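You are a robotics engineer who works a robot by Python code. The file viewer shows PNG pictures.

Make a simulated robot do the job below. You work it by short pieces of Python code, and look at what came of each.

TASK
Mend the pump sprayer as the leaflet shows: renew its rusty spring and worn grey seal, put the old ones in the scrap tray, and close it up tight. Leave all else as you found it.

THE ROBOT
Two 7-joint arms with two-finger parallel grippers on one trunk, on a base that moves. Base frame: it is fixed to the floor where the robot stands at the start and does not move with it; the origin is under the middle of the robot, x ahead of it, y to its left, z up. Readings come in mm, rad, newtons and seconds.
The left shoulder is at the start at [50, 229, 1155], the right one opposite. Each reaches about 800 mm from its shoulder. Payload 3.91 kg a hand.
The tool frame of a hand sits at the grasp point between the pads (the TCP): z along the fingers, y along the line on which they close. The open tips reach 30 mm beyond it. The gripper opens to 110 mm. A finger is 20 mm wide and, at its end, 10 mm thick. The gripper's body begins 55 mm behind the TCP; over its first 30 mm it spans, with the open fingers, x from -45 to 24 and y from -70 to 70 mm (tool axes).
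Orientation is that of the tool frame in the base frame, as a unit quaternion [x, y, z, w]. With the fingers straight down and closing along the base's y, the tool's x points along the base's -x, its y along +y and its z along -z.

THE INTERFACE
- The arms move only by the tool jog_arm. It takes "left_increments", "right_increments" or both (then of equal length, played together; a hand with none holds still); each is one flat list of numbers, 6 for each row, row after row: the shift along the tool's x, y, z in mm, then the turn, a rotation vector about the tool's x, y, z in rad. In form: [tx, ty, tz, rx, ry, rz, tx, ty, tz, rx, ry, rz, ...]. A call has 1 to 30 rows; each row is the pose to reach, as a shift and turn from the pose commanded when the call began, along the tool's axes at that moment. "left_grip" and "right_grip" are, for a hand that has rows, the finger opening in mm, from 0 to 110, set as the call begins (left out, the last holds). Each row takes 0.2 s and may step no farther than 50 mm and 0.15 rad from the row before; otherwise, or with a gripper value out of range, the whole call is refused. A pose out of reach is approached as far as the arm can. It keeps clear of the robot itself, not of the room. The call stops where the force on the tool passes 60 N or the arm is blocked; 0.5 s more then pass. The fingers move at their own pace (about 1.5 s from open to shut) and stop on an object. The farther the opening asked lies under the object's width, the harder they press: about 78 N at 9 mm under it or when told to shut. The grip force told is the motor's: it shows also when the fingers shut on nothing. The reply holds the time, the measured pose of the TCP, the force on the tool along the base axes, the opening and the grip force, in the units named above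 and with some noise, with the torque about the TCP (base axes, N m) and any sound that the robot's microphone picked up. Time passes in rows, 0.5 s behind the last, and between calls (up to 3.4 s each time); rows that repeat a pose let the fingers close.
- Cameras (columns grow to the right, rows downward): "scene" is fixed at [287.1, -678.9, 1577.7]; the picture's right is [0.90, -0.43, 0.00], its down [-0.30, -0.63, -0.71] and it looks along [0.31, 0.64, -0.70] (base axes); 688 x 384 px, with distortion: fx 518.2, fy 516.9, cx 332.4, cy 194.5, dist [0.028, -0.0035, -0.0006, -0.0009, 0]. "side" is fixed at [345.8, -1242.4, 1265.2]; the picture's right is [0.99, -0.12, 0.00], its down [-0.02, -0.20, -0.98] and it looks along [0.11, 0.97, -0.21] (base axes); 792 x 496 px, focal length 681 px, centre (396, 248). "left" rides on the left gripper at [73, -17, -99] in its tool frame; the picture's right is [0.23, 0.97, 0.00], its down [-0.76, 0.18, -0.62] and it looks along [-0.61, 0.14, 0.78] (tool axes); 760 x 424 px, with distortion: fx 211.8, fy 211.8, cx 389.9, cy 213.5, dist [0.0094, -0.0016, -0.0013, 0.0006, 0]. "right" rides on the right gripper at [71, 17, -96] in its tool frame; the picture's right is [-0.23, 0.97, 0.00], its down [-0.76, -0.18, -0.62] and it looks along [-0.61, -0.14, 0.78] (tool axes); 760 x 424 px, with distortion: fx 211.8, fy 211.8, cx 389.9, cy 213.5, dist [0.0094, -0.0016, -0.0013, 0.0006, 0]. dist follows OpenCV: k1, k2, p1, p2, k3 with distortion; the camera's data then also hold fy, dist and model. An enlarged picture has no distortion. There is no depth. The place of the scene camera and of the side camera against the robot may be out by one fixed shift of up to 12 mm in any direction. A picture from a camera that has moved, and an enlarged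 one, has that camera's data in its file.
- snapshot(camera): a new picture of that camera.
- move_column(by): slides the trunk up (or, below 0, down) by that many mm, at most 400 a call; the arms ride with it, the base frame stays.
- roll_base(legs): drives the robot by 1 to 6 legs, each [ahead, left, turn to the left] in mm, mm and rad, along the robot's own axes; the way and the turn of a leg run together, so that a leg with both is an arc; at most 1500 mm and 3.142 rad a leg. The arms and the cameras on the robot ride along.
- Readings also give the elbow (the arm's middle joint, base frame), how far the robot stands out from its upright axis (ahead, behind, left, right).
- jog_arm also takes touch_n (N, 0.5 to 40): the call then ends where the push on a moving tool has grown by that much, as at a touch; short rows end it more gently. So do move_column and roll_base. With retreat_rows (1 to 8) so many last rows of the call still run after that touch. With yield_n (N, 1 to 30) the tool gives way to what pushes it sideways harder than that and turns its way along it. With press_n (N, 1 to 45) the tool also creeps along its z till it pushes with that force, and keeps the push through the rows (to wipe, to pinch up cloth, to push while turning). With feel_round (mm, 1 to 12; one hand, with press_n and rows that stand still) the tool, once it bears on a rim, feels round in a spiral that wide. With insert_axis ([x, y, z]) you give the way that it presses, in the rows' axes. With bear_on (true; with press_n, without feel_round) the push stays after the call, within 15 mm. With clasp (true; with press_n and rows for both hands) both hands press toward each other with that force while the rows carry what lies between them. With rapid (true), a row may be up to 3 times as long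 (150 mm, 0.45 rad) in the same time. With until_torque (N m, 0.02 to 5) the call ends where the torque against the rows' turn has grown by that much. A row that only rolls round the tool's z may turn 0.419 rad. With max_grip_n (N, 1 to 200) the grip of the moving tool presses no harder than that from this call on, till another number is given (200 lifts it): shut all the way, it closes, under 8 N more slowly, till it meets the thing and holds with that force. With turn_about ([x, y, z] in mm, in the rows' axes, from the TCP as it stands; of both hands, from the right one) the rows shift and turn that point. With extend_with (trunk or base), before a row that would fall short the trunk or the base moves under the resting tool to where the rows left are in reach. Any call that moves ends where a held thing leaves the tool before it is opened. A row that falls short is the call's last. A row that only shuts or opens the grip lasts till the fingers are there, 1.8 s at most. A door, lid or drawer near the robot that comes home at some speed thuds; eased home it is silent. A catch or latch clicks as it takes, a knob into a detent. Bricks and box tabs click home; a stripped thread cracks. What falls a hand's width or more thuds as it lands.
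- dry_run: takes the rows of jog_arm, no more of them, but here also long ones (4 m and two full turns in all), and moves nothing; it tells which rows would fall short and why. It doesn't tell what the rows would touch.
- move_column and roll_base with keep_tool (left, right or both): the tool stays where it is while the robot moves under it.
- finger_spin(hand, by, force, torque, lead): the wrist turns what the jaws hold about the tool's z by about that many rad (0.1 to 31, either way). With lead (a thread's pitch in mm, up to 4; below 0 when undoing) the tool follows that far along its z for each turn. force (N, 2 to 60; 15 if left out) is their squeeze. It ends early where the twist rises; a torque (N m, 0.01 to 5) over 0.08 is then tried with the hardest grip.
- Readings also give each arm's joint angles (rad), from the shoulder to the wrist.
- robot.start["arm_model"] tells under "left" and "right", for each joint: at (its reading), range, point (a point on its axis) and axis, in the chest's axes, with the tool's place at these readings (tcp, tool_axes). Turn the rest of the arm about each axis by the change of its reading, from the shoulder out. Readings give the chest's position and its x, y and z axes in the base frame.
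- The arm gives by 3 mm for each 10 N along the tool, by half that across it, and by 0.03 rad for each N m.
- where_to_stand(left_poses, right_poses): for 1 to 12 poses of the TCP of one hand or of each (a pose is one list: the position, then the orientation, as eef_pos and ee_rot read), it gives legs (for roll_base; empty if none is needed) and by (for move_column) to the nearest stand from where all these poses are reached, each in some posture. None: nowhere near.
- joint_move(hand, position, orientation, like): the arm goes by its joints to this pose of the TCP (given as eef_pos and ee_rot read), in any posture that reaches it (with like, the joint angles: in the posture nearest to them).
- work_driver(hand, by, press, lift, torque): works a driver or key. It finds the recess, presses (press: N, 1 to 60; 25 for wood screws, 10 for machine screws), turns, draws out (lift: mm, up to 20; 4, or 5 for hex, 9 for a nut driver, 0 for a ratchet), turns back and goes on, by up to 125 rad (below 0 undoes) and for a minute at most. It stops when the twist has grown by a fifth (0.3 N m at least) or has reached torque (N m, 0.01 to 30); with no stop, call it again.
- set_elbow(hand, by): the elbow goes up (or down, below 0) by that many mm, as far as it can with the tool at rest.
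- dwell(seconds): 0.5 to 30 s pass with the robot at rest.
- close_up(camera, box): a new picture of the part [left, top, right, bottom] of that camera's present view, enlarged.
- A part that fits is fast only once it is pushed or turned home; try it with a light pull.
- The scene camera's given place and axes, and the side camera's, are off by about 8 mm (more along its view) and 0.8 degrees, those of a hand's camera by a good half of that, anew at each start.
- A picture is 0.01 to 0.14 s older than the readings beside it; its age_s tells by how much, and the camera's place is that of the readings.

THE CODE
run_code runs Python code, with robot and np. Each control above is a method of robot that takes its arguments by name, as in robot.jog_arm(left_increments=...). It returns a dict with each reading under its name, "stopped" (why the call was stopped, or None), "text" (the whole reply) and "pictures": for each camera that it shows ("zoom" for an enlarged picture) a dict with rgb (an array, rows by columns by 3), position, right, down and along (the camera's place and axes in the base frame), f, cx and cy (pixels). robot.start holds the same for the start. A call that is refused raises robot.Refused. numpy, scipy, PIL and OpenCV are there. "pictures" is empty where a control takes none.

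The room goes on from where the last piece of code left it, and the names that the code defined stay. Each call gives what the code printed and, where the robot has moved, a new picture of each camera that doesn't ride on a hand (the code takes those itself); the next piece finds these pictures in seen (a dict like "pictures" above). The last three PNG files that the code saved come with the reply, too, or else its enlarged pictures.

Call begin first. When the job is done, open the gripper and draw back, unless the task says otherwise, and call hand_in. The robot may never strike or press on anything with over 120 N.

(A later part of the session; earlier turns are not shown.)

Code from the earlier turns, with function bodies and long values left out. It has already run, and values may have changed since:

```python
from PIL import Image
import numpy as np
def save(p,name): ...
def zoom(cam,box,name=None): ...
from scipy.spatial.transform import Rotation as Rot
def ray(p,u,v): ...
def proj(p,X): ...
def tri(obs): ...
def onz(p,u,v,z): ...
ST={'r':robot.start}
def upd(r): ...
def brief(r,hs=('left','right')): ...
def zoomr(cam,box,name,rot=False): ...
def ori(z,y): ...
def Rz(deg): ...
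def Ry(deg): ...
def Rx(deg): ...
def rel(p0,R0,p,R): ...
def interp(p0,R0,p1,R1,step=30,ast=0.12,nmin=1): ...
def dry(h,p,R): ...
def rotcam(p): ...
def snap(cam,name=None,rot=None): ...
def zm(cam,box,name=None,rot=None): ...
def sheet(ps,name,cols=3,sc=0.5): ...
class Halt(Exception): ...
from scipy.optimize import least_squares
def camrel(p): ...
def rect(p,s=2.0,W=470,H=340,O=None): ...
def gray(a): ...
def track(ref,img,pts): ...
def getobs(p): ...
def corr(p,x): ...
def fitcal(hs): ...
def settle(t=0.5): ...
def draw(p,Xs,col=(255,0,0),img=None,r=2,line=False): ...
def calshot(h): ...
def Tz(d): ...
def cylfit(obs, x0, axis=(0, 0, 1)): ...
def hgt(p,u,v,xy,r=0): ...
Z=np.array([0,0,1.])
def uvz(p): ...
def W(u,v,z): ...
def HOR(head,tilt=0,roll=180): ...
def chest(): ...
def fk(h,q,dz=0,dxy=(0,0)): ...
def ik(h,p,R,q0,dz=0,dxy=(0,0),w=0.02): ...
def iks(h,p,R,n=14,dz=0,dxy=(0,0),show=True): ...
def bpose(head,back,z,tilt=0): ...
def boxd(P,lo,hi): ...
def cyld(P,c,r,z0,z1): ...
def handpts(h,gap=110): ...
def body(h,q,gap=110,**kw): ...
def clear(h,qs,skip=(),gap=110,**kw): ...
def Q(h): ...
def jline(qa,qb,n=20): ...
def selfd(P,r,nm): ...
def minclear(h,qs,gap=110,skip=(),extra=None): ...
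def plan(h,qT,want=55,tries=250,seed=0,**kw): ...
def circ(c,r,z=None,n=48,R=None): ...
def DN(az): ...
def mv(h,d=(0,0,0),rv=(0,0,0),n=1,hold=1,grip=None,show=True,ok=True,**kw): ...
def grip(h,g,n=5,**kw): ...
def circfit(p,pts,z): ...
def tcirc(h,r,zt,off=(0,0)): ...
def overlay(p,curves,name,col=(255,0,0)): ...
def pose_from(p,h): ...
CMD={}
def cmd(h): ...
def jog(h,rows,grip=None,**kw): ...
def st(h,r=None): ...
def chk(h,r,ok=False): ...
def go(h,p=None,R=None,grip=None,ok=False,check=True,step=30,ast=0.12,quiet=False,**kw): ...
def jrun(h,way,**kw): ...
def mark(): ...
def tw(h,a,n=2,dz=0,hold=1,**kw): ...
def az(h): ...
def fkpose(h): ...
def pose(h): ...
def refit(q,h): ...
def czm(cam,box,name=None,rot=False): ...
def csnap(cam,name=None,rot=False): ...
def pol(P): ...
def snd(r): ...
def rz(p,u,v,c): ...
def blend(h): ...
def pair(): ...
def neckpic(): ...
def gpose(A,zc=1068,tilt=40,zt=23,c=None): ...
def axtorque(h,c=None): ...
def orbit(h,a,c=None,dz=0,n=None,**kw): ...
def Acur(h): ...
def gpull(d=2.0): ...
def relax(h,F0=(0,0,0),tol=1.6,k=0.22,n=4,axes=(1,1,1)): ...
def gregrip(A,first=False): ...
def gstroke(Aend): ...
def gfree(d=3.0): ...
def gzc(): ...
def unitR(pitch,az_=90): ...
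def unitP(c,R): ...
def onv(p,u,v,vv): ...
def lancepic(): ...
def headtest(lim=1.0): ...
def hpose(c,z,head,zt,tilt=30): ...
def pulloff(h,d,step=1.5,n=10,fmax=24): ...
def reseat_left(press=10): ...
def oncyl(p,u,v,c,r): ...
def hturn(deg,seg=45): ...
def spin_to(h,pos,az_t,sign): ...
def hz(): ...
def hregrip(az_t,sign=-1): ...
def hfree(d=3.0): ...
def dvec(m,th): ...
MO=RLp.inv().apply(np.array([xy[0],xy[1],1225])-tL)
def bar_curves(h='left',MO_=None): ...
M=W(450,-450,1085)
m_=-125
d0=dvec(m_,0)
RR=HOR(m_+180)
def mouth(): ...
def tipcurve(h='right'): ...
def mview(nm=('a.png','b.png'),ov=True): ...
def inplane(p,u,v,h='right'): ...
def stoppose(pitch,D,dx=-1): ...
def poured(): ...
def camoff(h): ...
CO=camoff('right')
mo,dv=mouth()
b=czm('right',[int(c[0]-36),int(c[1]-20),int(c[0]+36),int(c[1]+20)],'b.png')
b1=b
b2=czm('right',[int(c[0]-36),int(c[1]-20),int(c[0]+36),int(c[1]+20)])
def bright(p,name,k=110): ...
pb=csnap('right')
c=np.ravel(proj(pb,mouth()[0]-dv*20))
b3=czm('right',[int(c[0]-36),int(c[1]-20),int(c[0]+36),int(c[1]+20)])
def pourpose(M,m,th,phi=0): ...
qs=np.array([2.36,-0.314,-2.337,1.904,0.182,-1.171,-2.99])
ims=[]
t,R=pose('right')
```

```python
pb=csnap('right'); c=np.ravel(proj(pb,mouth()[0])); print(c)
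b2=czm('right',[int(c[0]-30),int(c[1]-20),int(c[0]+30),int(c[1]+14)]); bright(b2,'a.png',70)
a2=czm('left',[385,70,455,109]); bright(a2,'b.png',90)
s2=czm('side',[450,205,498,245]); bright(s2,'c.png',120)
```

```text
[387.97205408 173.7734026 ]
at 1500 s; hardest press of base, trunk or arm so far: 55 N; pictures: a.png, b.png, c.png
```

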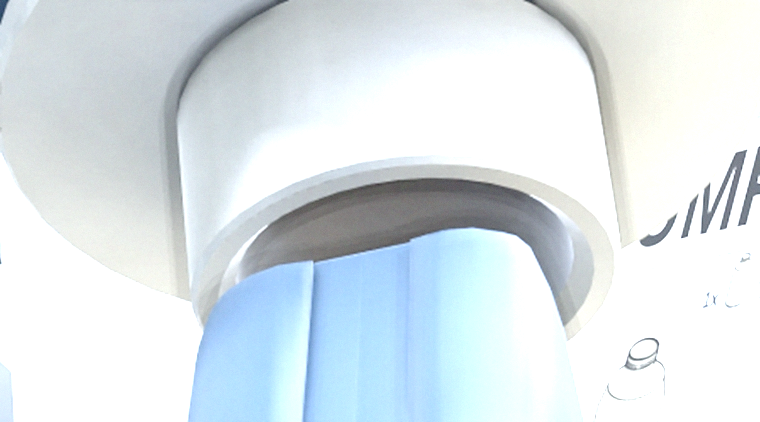

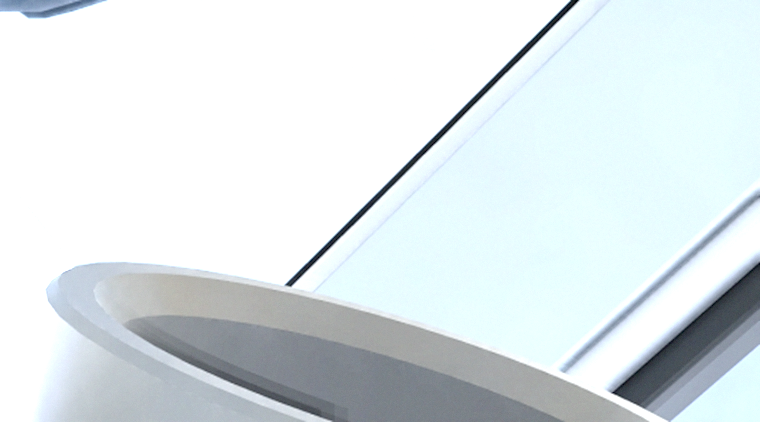

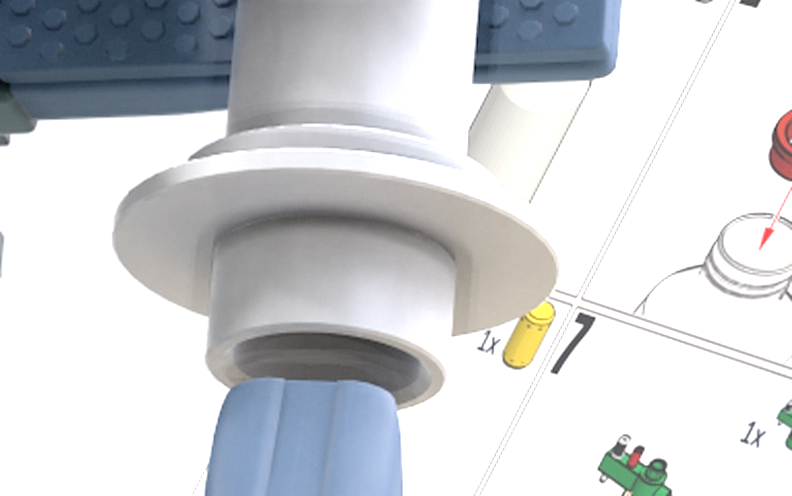

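```python
ims=[]
for th,ph in ((-64,15),(-70,20),(-76,22)):
    go('left',*pourpose(M,m_,th,ph),step=5,ast=0.05); br=poured(); print(th,br,Q('left'))
    if br>0.2: break
while len(ims)<3: ims.append(ims[-1])
Image.fromarray(np.vstack([np.hstack([ims[0],ims[1]]),np.hstack([ims[-1],czm('right',[320,110,460,210])['rgb']])])).save('a.png')
t,R=pose('right'); print(R.inv().apply(mouth()[0]-t).round(1),Q('left'))
```

```text
left uvz [ 461.6 -428.  1132. ] err [ 0.1 -0.8 -1.1] ang 0.005 F [-0.2  0.1 -0.7] gap 26.5 gf 46.2 elb [ 285. -120. 1357.] 
-64 0.0 [ 2.274 -0.255 -2.426  1.888 -0.223 -1.194 -2.988]
left uvz [ 459.5 -432.8 1135.3] err [ 0.7 -1.6 -0.1] ang 0.003 F [ 0.1  0.2 -0.5] gap 26.5 gf 45.4 elb [ 284. -124. 1362.] 
-70 0.0 [ 2.292 -0.262 -2.471  1.871 -0.351 -1.168 -2.988]
left uvz [ 456.3 -435.2 1138.9] err [0.5 0.4 1.7] ang 0.006 F [-0.2 -0.  -0.4] gap 26.5 gf 45.5 elb [ 275. -125. 1370.] 
-76 0.0 [ 2.339 -0.278 -2.492  1.871 -0.387 -1.119 -3.012]
[ 1.2 -0.2 46.7] [ 2.339 -0.278 -2.492  1.871 -0.387 -1.119 -3.012]
at 1504 s; hardest press of base, trunk or arm so far: 55 N; pictures: scene, side, a.png
```

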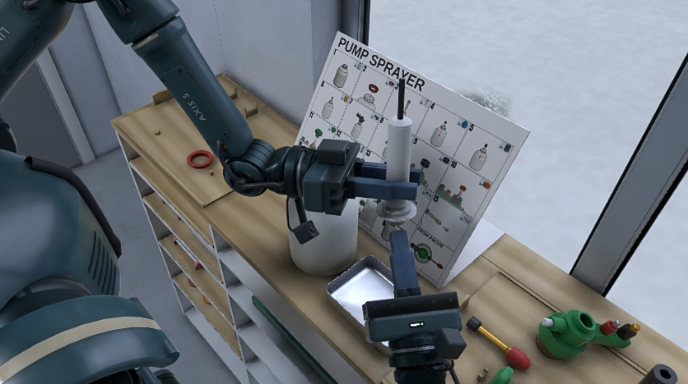

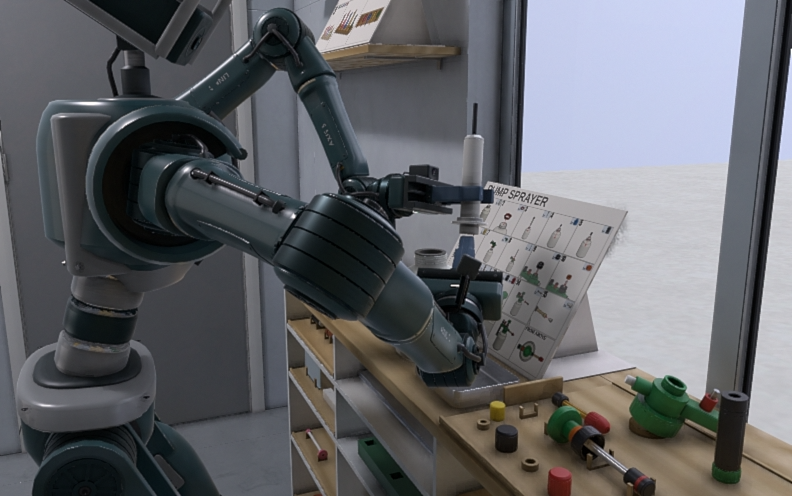

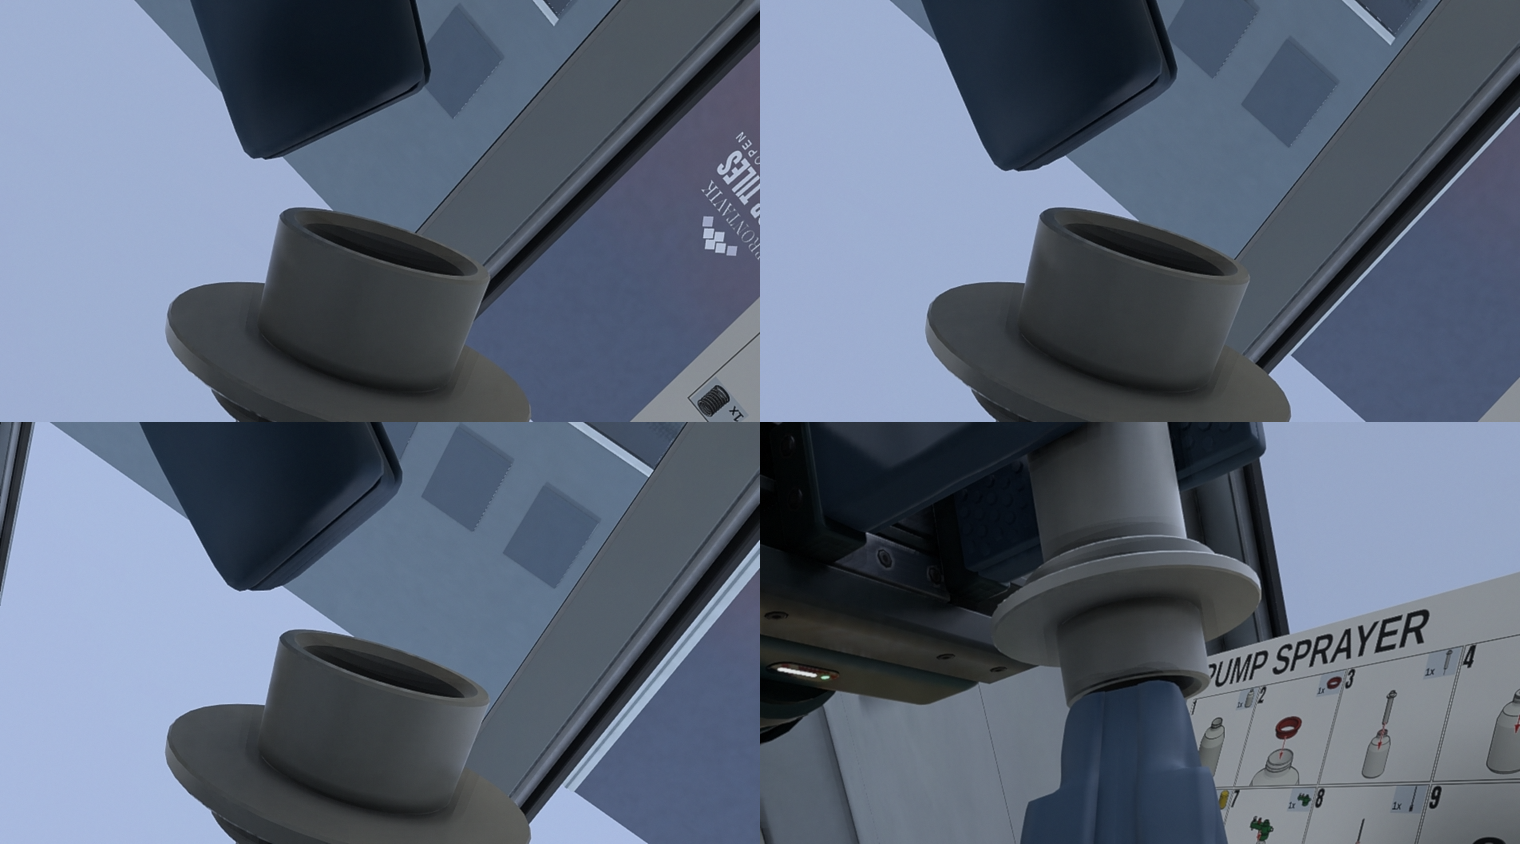

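```python
go('left',*pourpose(M,m_,-55,10),step=5,ast=0.06)
go('left',*pourpose(M,m_,-30,0),step=5,ast=0.06)
go('right',*stoppose(0,15,-1),step=5,ast=0.05,touch_n=3)
go('left',*pourpose(M,m_,0),step=5,ast=0.06)
go('right',M+d0*90,RR,step=15)
def lookin(offs=((0,0),(25,0)),D=195,pitch=-20,names=('a.png','b.png','c.png')):
    out=[]; R=HOR(m_+180,pitch)
    for (up,side),nm in zip(offs,names):
        mo,dv=mouth(); go('right',mo+dv*D+Z*up+dvec(m_+90,0)*side-R.apply(CO),R,step=15,quiet=True)
        pb=csnap('right'); c=np.ravel(proj(pb,mouth()[0]-dv*20)); y0=max(0,int(c[1]-20))
        q=czm('right',[int(c[0]-36),y0,int(c[0]+36),y0+40]); bright(q,nm); out.append(q)
        t,Rl=pose('left'); print(Rl.inv().apply(np.asarray(q['position'])-mouth()[0]).round(1),q['f'],uvz(pose('right')[0]))
    return out
LK=lookin(pitch=0)
```

```text
left uvz [ 465.3 -419.7 1129. ] err [-0.1  1.7  0.2] ang 0.003 F [ 0.  -0.1 -1. ] gap 26.5 gf 45.3 elb [ 295. -114. 1350.] 
left uvz [ 475.2 -408.1 1111.6] err [1.3 0.8 0. ] ang 0.002 F [ 0.  -0.  -0.7] gap 26.5 gf 45.1 elb [ 317.  -88. 1322.] 
right uvz [ 424.2 -487.4 1083.8] err [-1.3 -1.4 -0.3] ang 0.001 F [-0.3  0.   0. ] gap 0.2 gf 33.4 elb [  69. -797. 1171.] 
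left uvz [ 478.  -402.1 1084.1] err [ 0.1  1.1 -0.3] ang 0.005 F [ 0.1 -0.2 -0.3] gap 26.5 gf 45.7 elb [ 349.  -53. 1262.] 
right uvz [ 400.  -524.3 1085.4] err [ 1.6 -0.6  0.4] ang 0.003 F [0.2 0.1 0.2] gap 0.2 gf 33.1 elb [  26. -794. 1168.] 
[194.7  -0.4  -1.2] 2250.4 [ 383.6 -507.7 1005.4]
[194.3 -27.1  -0.5] 2245.2 [ 384.5 -507.8 1032.1]
at 1520 s; hardest press of base, trunk or arm so far: 55 N; pictures: scene, side, a.png, b.png
```

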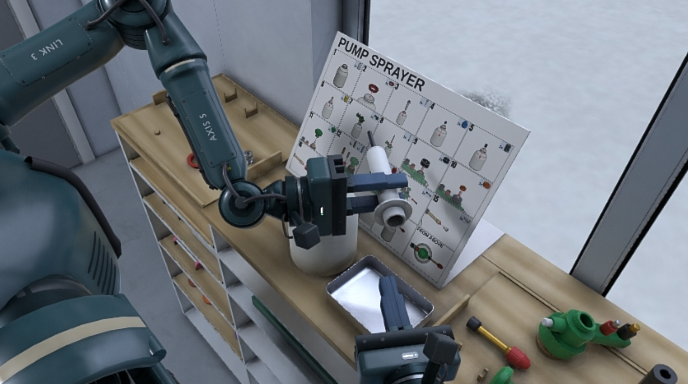

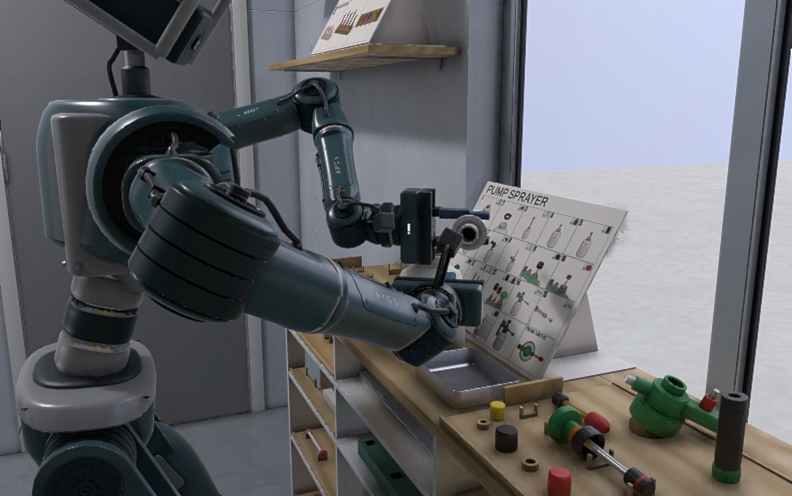

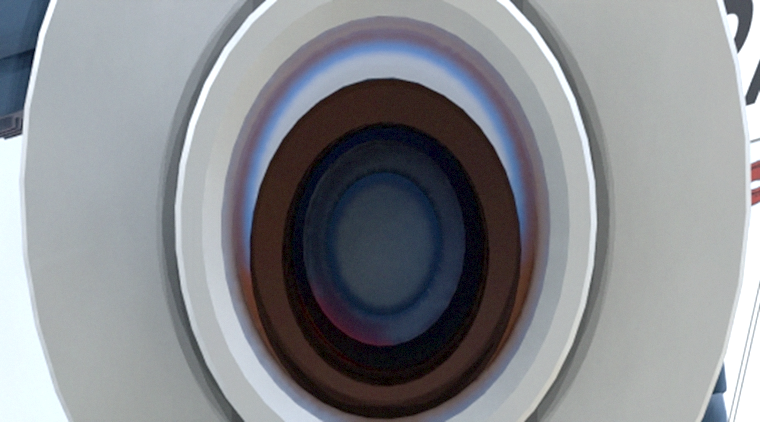

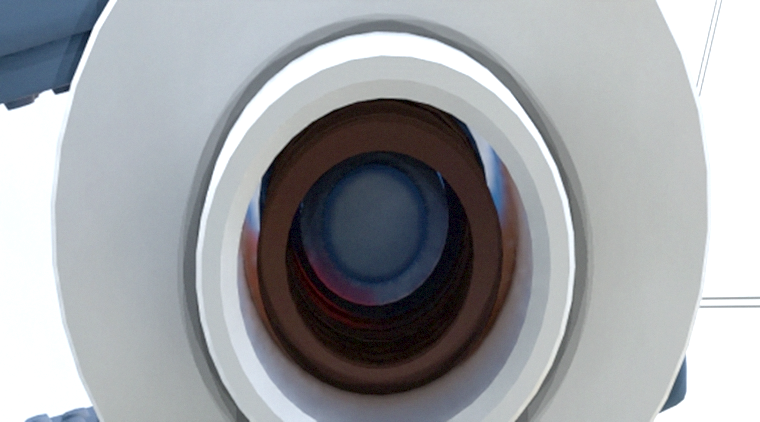

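```python
def bfit(pairs):
    "circle square to the barrel's axis from (pic,points); gives centre in barrel frame and radius"
    t,R=pose('left'); mo=mouth()[0]
    def res(x):
        out=[]
        for q,pts in pairs:
            for u,v in pts:
                o,d=ray(q,u,v); o=R.inv().apply(o-mo); d=R.inv().apply(d); X=o+d*(x[0]-o[0])/d[0]
                out.append(np.hypot(X[1]-x[1],X[2]-x[2])-x[3])
        return out
    s=least_squares(res,[-20,0,0,10]); return s.x.round(1),np.abs(s.fun).max().round(2)
A,B=LK
print('spring',bfit([(A,[(385,78),(250,255),(521,255),(385,417)]),(B,[(257,265),(502,258),(380,394),(292,358),(468,355)])]))
print('spring in',bfit([(A,[(385,123),(284,255),(488,255),(385,384)]),(B,[(378,152),(286,260),(472,258),(380,363)])]))
print('valve',bfit([(A,[(385,140),(303,245),(465,245),(385,346)]),(B,[(301,228),(448,225),(374,306)])]))
print('bore',bfit([(A,[(385,17),(222,235),(550,235)]),(B,[(385,99),(239,265),(534,265)])]))
print('collar',bfit([(A,[(176,235),(596,235)]),(B,[(385,56),(197,265),(575,265)])]))
```

```text
spring (array([-15.6,   2.4,  -0.7,   9.9]), np.float64(0.2))
spring in (array([-17. ,   2.6,  -0.7,   7.5]), np.float64(0.18))
valve (array([-34.6,   2.1,  -0.5,   6.5]), np.float64(0.12))
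bore (array([ 0.6,  1.3, -0.4, 11.1]), np.float64(0.1))
collar (array([-5. ,  2.7, -0.6, 14.6]), np.float64(0.06))
at 1520 s; hardest press of base, trunk or arm so far: 55 N; pictures: none, as the robot has not moved
```

```python
def both(ds,**kw):
    a={}
    for h in('left','right'):
        R=cmd(h)[1]; a[h+'_increments']=[float(x) for d in ds for x in list(R.inv().apply(d))+[0,0,0]]
    r=upd(robot.jog_arm(**a,**kw)); snd(r)
    if r['stopped']: print('STOP',r['stopped']); CMD.pop('left',None); CMD.pop('right',None)
    return r
go('right',M+d0*85,RR,step=15)
go('right',*stoppose(0,14,-1.5),step=8,touch_n=3)
ims=[]
go('left',*pourpose(M,m_,-35),step=5,ast=0.06); print(poured())
print(dry('right',*stoppose(-36,14,-1)))
go('right',*stoppose(-34,14,-1),step=5,ast=0.05,touch_n=3); print(Q('right'),clear('right',Q('right'),gap=0))
go('left',*pourpose(M,m_,-57,10),step=5,ast=0.05); print(poured())
go('left',*pourpose(M,m_,-72,22),step=5,ast=0.05); print(poured())
t,R=pose('right'); print(R.inv().apply(mouth()[0]-t).round(1),Q('left'))
o=np.zeros(3)
both([d0*-10,d0*10,d0*-10,d0*10,d0*-10,o,o]); settle(); print(poured()); st('left'); st('right')
Image.fromarray(np.vstack([np.hstack([ims[-3],ims[-2]]),np.hstack([ims[-1],czm('right',[320,110,460,210])['rgb']])])).save('a.png')
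```

```text
right uvz [ 403.  -519.7 1084.2] err [ 1.7 -0.1 -0.8] ang 0.003 F [ 0.1  0.2 -0.3] gap 0.2 gf 33.2 elb [  34. -795. 1170.] 
right uvz [ 424.6 -485.2 1083.5] err [-0.3 -0.1  0.4] ang 0.001 F [ 0.1 -0.3 -0.1] gap 0.2 gf 33.1 elb [  73. -796. 1169.] 
left uvz [ 471.  -411.5 1115.8] err [-1.5 -0.6  0.1] ang 0.007 F [ 0.  -0.1 -0.2] gap 26.5 gf 45.5 elb [ 311.  -94. 1330.] 
0.0
every row is in reach
right uvz [ 427.6 -480.8 1059.8] err [-0.2 -0.8 -0.1] ang 0.006 F [ 0.   0.  -0.2] gap 0.2 gf 33.8 elb [ 156. -773. 1132.] 
[ 1.237  1.234 -1.957  1.911  1.052  1.208 -3.012] {'bench': (58, 'fore'), 'parts': (77, 'hand')}
left uvz [ 463.6 -423.4 1130.4] err [-0.9 -0.8  0.5] ang 0.002 F [ 0.4  0.1 -0.6] gap 26.5 gf 45.3 elb [ 292. -115. 1355.] 
0.0
left uvz [ 459.1 -435.4 1135.6] err [ 1.1 -2.7 -0.4] ang 0.003 F [ 0.1 -0.1 -0.4] gap 26.5 gf 46.0 elb [ 280. -120. 1362.] 
0.0
[-0.   3.1 44.2] [ 2.297 -0.264 -2.489  1.861 -0.403 -1.152 -2.979]
0.0
left uvz [ 461.  -432.5 1137.2] F [ 0.   0.2 -0.8] T [-0.01  0.    0.  ] gap 26.5 gf 45.5 
right uvz [ 428.2 -483.4 1060.5] F [-0.2  0.2 -0.2] T [-0.02 -0.02  0.04] gap 0.2 gf 32.9
at 1538 s; hardest press of base, trunk or arm so far: 55 N; pictures: scene, side, a.png
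```

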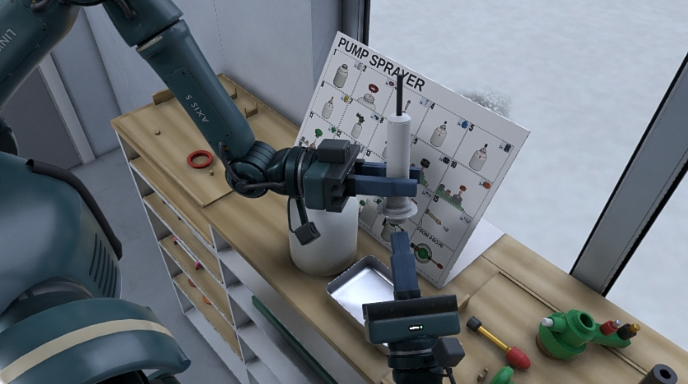

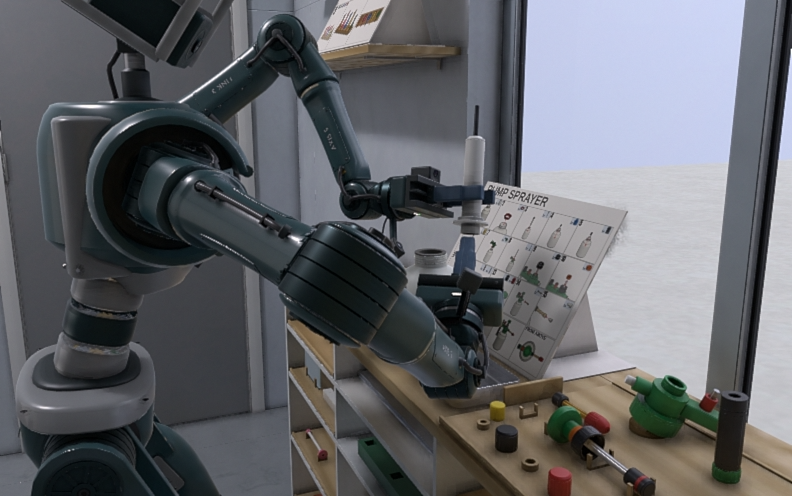

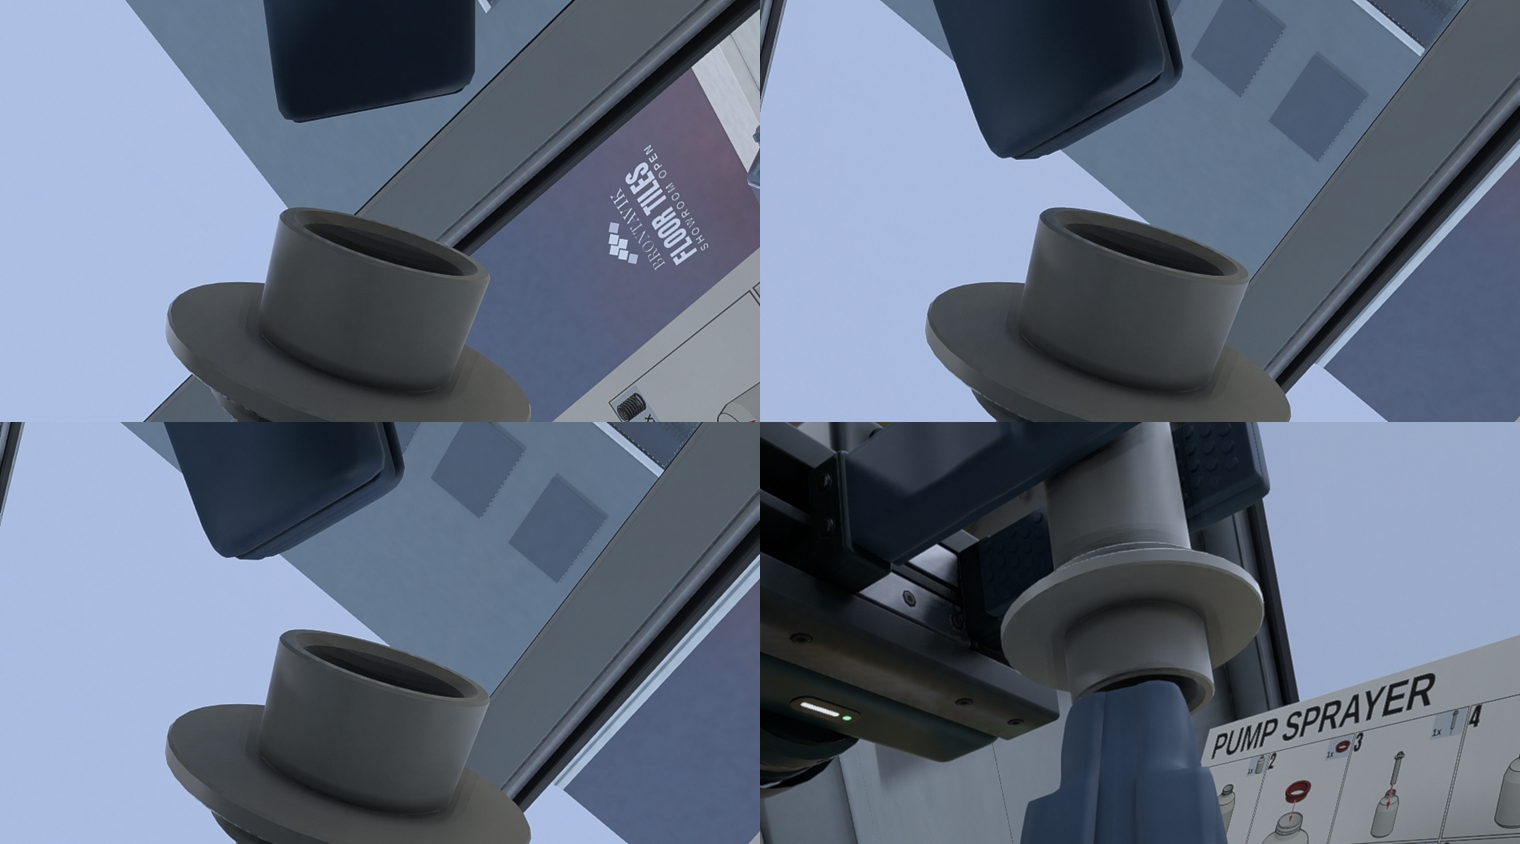

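```python
CMD.pop('left',None); CMD.pop('right',None)
go('right',*stoppose(-34,14.5,-1),step=3,ast=0.05,touch_n=3)
s0=dvec(m_+90,0); ims=[]
both([d0*-20,d0*20,d0*-20,d0*20,d0*-20,o,o]); settle(); br=poured(); print(br)
t,R=pose('right'); print(R.inv().apply(mouth()[0]-t).round(1))
if br<0.2:
    both([s0*20,s0*-20,s0*20,s0*-20,s0*20,o,o]); settle(); br=poured(); print(br)
    t,R=pose('right'); print(R.inv().apply(mouth()[0]-t).round(1))
Image.fromarray(np.hstack([ims[-1],czm('right',[320,110,460,210])['rgb']])).save('a.png')
```

```text
right uvz [ 431.2 -476.3 1060.3] err [-0.9  3.3 -0.1] ang 0.006 F [ 0.3 -0.1  0. ] gap 0.2 gf 33.1 elb [ 155. -773. 1121.] 
0.0
[ 0.8  0.5 38.5]
0.0
[ 1.4  3.  39.3]
at 1545 s; hardest press of base, trunk or arm so far: 55 N; pictures: scene, side, a.png
```

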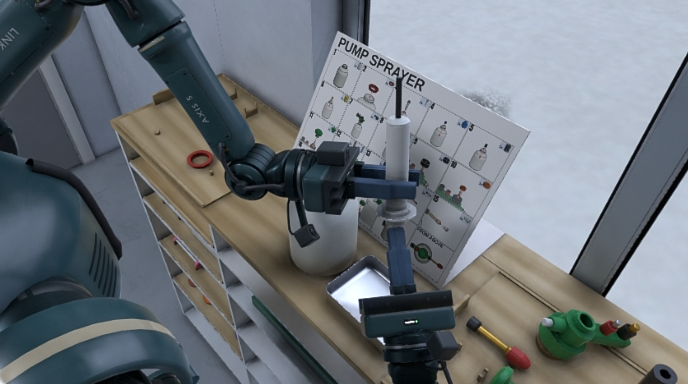

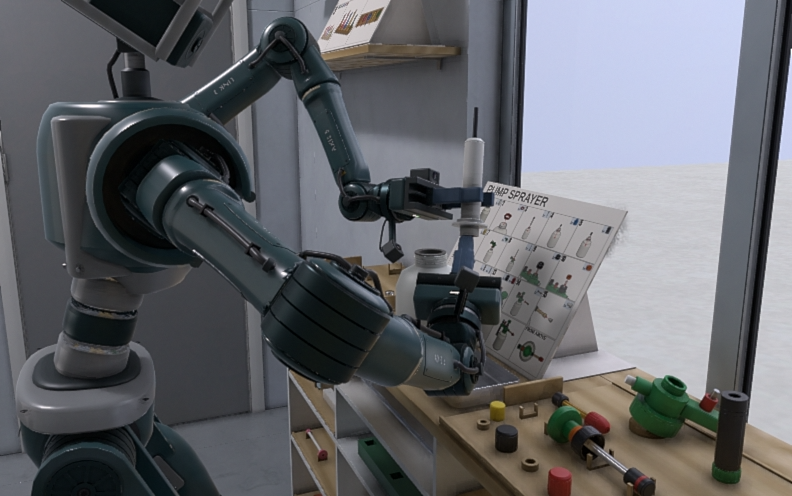

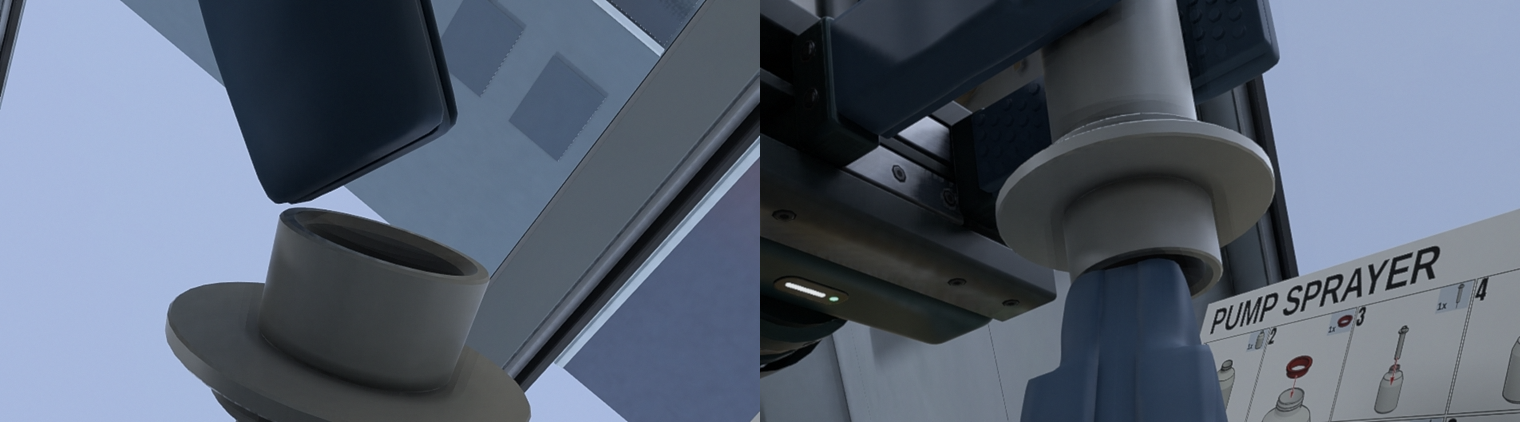

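```python
print(Q('right'),uvz(ST['r']['right_elbow']),clear('right',Q('right'),gap=0))
CMD.pop('left',None); CMD.pop('right',None)
go('right',*stoppose(-30,16,-1),step=3,ast=0.05)
go('left',*pourpose(M,m_,-50,10),step=5,ast=0.06)
go('right',*stoppose(-10,15,-1),step=5,ast=0.05,touch_n=3); print(Q('right'))
ims=[]
def trial(phi,th=-42,up=38):
    go('left',*pourpose(M,m_,0,phi),step=8,ast=0.1,quiet=True)
    go('left',*pourpose(M+Z*0,m_,up,phi),step=8,ast=0.1,quiet=True); settle(1.0)
    go('left',*pourpose(M,m_,0,phi),step=8,ast=0.1,quiet=True)
    go('right',*stoppose(-10,14.5,-1),step=3,ast=0.05,touch_n=3,quiet=True)
    go('left',*pourpose(M,m_,th,phi),step=15,ast=0.149); settle()
    br=poured(); print(phi,br); return br>0.2
for th in (38,0,-42):
    q,e,a=ik('left',*pourpose(M,m_,th,-12),Q('left')); print(th,q.round(2),e,clear('left',q,gap=30))
tl=pourpose(M,m_,38,0); print('dip tube end',uvz(M-dvec(m_,38)*190),'tube end',uvz(M-dvec(m_,38)*141))
```

```text
[ 0.824  1.241 -1.452  1.922  0.939  1.066 -2.948] [ 137.2 -774.6 1093. ] {'bench': (58, 'fore'), 'tray': (76, 'hand'), 'parts': (77, 'hand')}
right uvz [ 428.9 -483.9 1059.7] err [ 0.6 -1.5 -0.1] ang 0.009 F [ 0.2  0.  -0.4] gap 0.2 gf 32.9 elb [ 127. -780. 1104.] 
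left uvz [ 466.8 -417.2 1126.1] err [-0.7  1.1  0.3] ang 0.005 F [ 0.2 -0.2 -0.6] gap 26.5 gf 44.9 elb [ 305.  -96. 1335.] 
right uvz [ 424.6 -487.7 1076.2] err [ 0.4 -2.6 -0.2] ang 0.004 F [0.1 0.2 0.1] gap 0.2 gf 32.7 elb [  82. -793. 1151.] 
[ 0.972  1.501 -1.415  2.112  0.75   0.609 -2.621]
38 [ 1.65  0.13 -1.94  1.88 -0.08 -0.98 -2.14] 0.00029835543683064434 {'bottle': (33, 'hand'), 'neck': (22, 'hand')}
0 [ 1.97  0.01 -2.08  1.9   0.19 -1.06 -2.59] 0.0001143274169812199 {'bottle': (33, 'hand'), 'neck': (26, 'hand')}
-42 [ 2.33 -0.26 -2.22  1.87  0.45 -1.1  -3.  ] 0.0004682786547411775 {'bottle': (76, 'hand'), 'neck': (49, 'hand')}
dip tube end [ 535.9 -327.4  968. ] tube end [ 513.7 -359.   998.2]
at 1551 s; hardest press of base, trunk or arm so far: 55 N; pictures: scene, side
```

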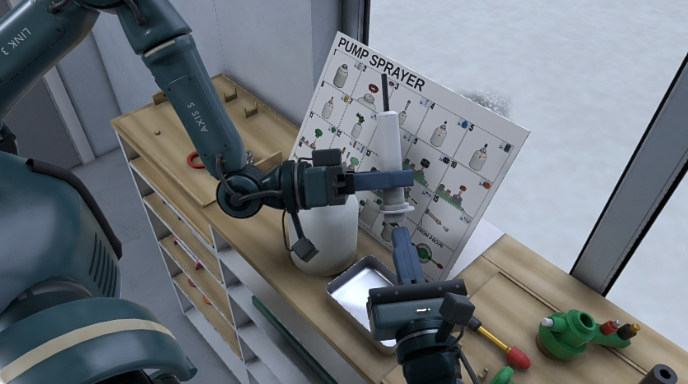

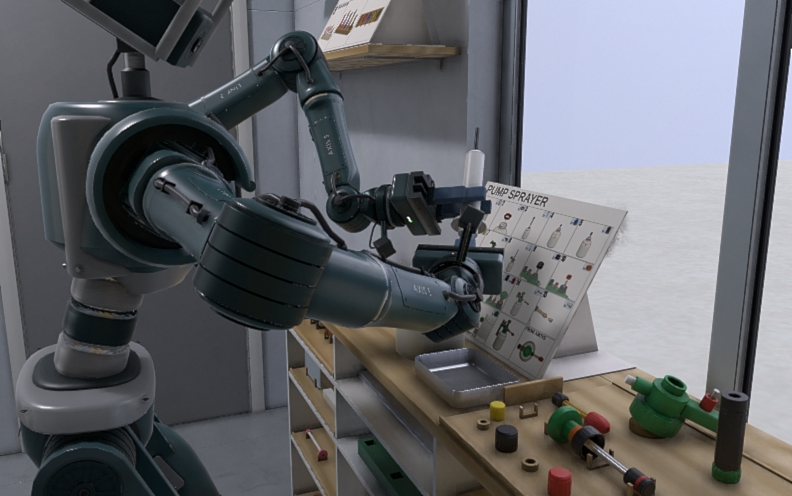

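```python
ims=[]
go('left',*pourpose(M,m_,-32,5),step=5,ast=0.06); 
go('left',*pourpose(M,m_,-32,-22),step=5,ast=0.06); br=poured(); print(br)
ok=br>0.2
if not ok: ok=trial(-11)
t,R=pose('right'); print(R.inv().apply(mouth()[0]-t).round(1))
Image.fromarray(np.hstack([ims[-1],czm('right',[320,110,460,210])['rgb']])).save('a.png')
```

```text
left uvz [ 472.5 -409.2 1114.6] err [-1.1  0.4  1.6] ang 0.004 F [-0.4 -0.3 -0.6] gap 26.5 gf 44.9 elb [ 324.  -82. 1312.] 
left uvz [ 473.2 -411.6 1114.1] err [ 0.2 -1.2 -0.5] ang 0.001 F [-0.   0.3 -0.5] gap 26.3 gf 45.3 elb [ 273. -120. 1372.] 
0.0
left uvz [ 471.4 -414.3 1121.5] err [ 1.5  0.4 -0. ] ang 0.003 F [ 0.2 -0.4 -0.3] gap 26.8 gf 45.4 elb [ 270. -129. 1370.] 
-11 0.0
[ 2.1  4.1 46.1]
at 1567 s; hardest press of base, trunk or arm so far: 55 N; pictures: scene, side, a.png
```

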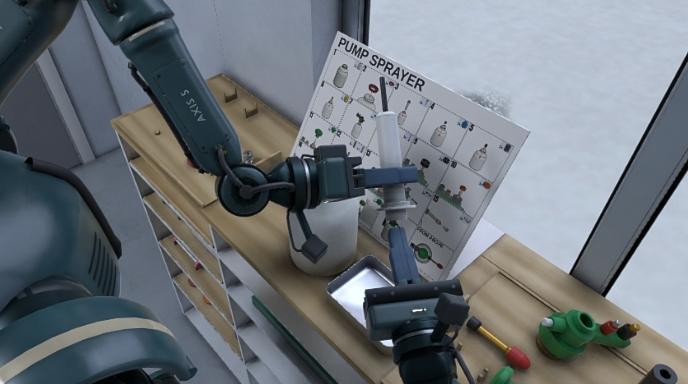

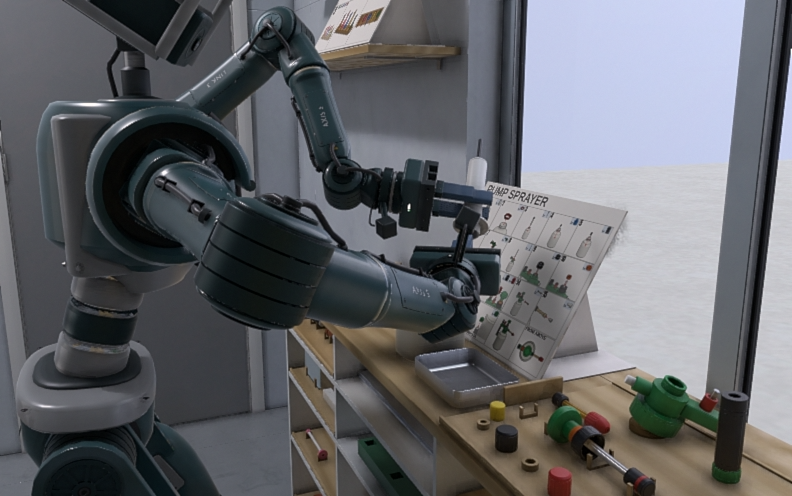

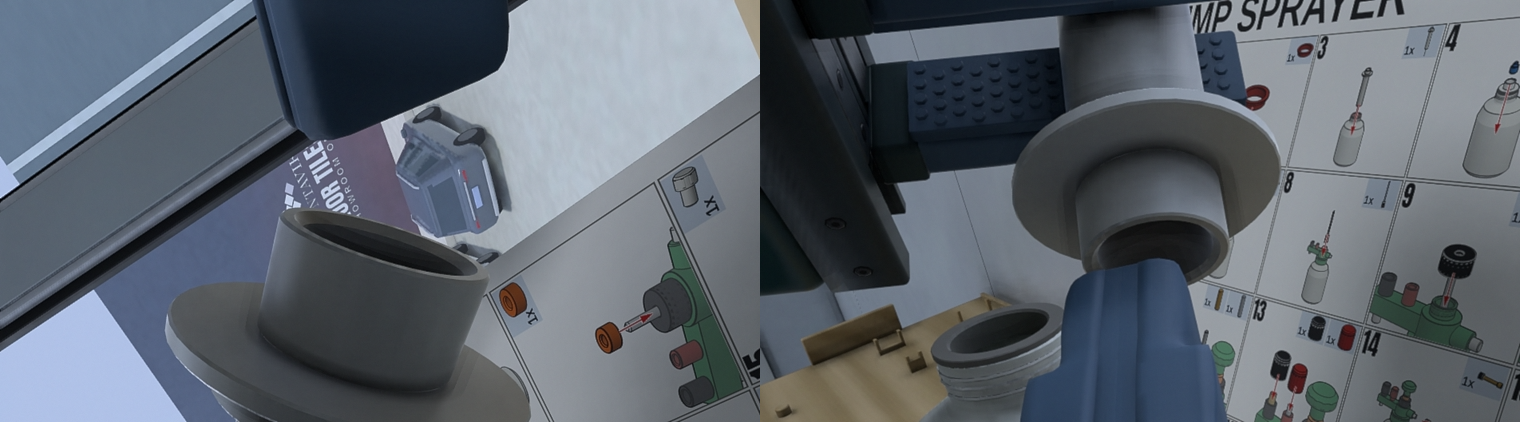

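```python
go('left',*pourpose(M,m_,0,0),step=8,ast=0.08)
go('right',M+d0*90,RR,step=15)
LK=lookin(pitch=0,offs=((0,0),(22,0),(0,22)))
pl=czm('left',[250,20,530,176]); overlay(pl,bar_curves(),'d.png')
for q,nm in zip(LK,'abc'): pass
Image.fromarray(np.vstack([np.hstack([np.array(Image.open('a.png')),np.array(Image.open('b.png'))]),np.hstack([np.array(Image.open('c.png')),np.array(Image.open('d.png'))])])).save('a.png')
import os
for f in('b.png','c.png','d.png'): os.remove(f)
```

```text
left uvz [ 477.6 -403.6 1086.2] err [-0.3 -0.4  1.8] ang 0.003 F [ 0.1 -0.1 -0.6] gap 26.7 gf 45.1 elb [ 340.  -66. 1282.] 
right uvz [ 400.5 -523.  1084.8] err [ 2.1  0.7 -0.2] ang 0.003 F [-0.3 -0.2 -0. ] gap 0.2 gf 33.3 elb [  35. -795. 1186.] 
[ 1.957e+02 -1.000e-01 -6.000e-01] 2250.4 [ 383.5 -510.4 1007.5]
[194.9 -22.4  -0.3] 2245.2 [ 384.2 -509.9 1029.8]
[195.7   0.4  21.3] 2247.7 [ 400.7 -522.5 1007. ]
at 1577 s; hardest press of base, trunk or arm so far: 55 N; pictures: scene, side, a.png
```

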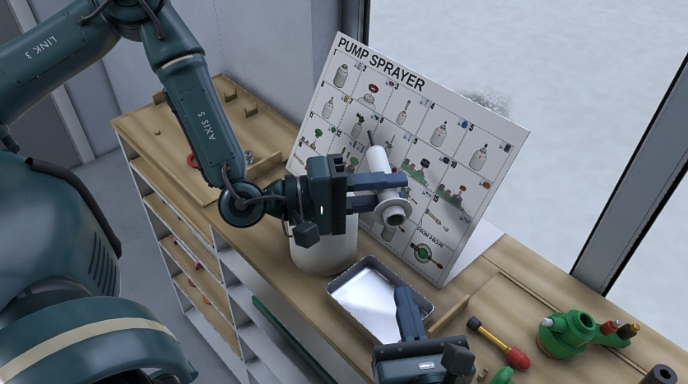

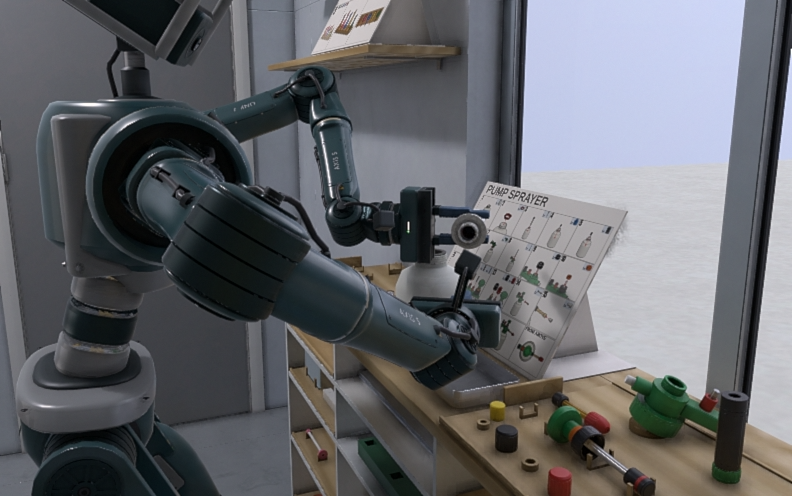

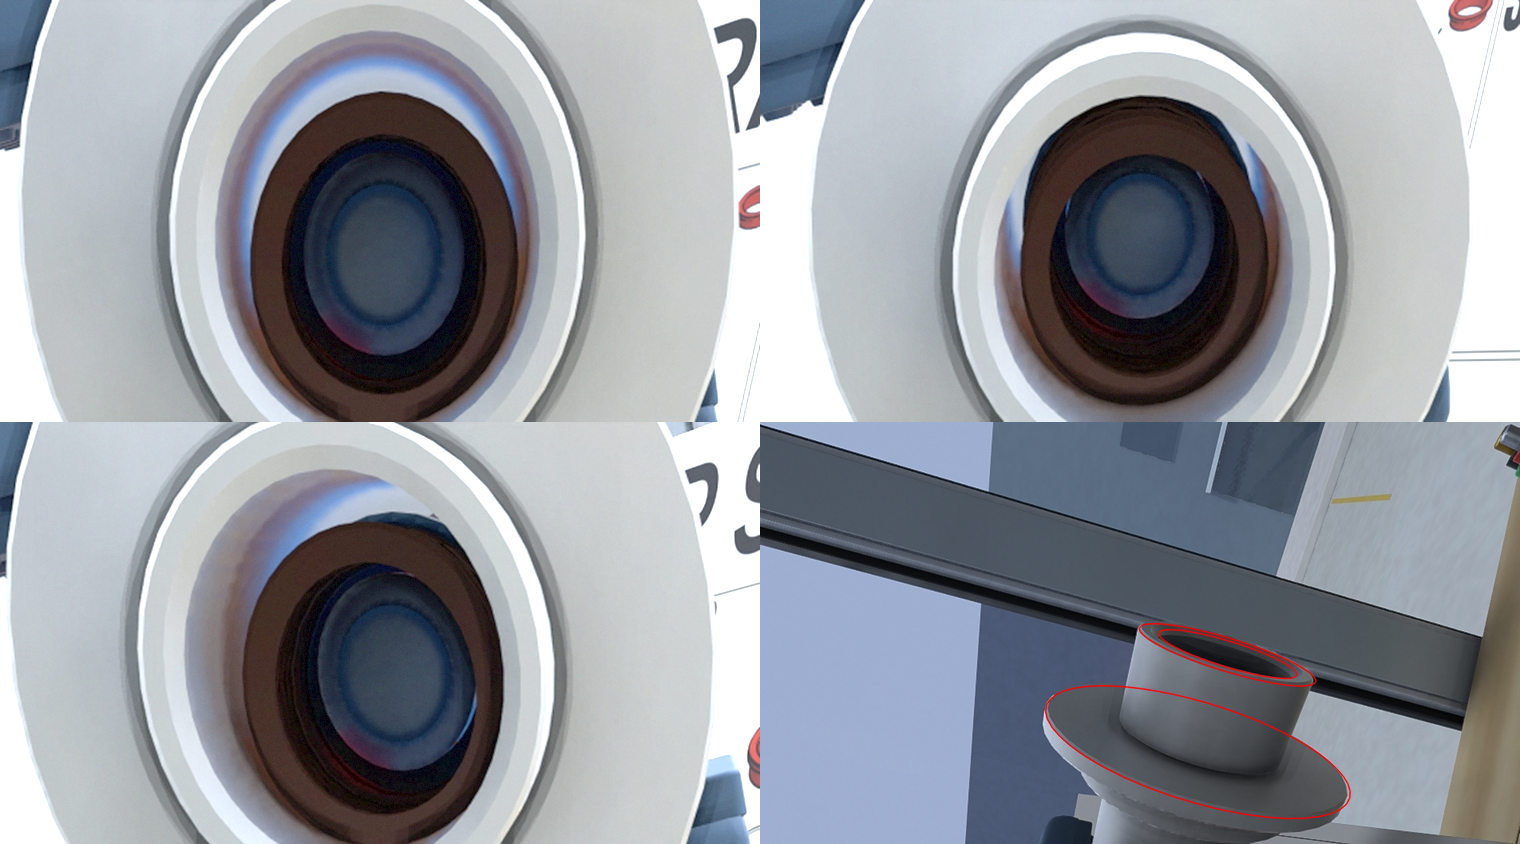

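```python
def rows_to(h,poses):
    p0,R0=cmd(h); return [rel(p0,R0,*x) for x in poses]
def trial2(phi,th=-60,up=40):
    go('right',M+d0*62-Z*12,HOR(m_+180,-20),step=10,ast=0.08,quiet=True)
    go('left',*pourpose(M+Z*15,m_,up,phi),step=10,ast=0.12,quiet=True); settle(0.8)
    go('left',*pourpose(M,m_,-8,phi),step=10,ast=0.12,quiet=True)
    go('right',*stoppose(-28,15,-1),step=4,ast=0.05,touch_n=3,quiet=True)
    ps_=[pourpose(M,m_,a,phi) for a in np.linspace(-8,th,4)[1:]]; ps_+=[ps_[-1]]*2
    r=jog('left',rows_to('left',ps_),rapid=True); snd(r); chk('left',r,True); settle()
    br=poured(); t,R=pose('right'); print(phi,br,R.inv().apply(mouth()[0]-t).round(1),Q('left'),uvz(ST['r']['right_elbow'])); return br>0.2
ims=[]
for phi in (8,15):
    if trial2(phi): break
Image.fromarray(np.hstack([ims[-1],czm('right',[320,110,460,210])['rgb']])).save('a.png')
```

```text
8 0.0 [ 2.4  2.4 43.2] [ 2.328 -0.302 -2.396  1.897 -0.028 -1.189 -2.96 ] [ 117.1 -781.1 1113.4]
15 0.45918367346938777 [ 2.2 -0.1 46.1] [ 2.26  -0.239 -2.424  1.894 -0.241 -1.21  -2.934] [ 122.7 -782.2 1117. ]
at 1603 s; hardest press of base, trunk or arm so far: 55 N; pictures: scene, side, a.png
```

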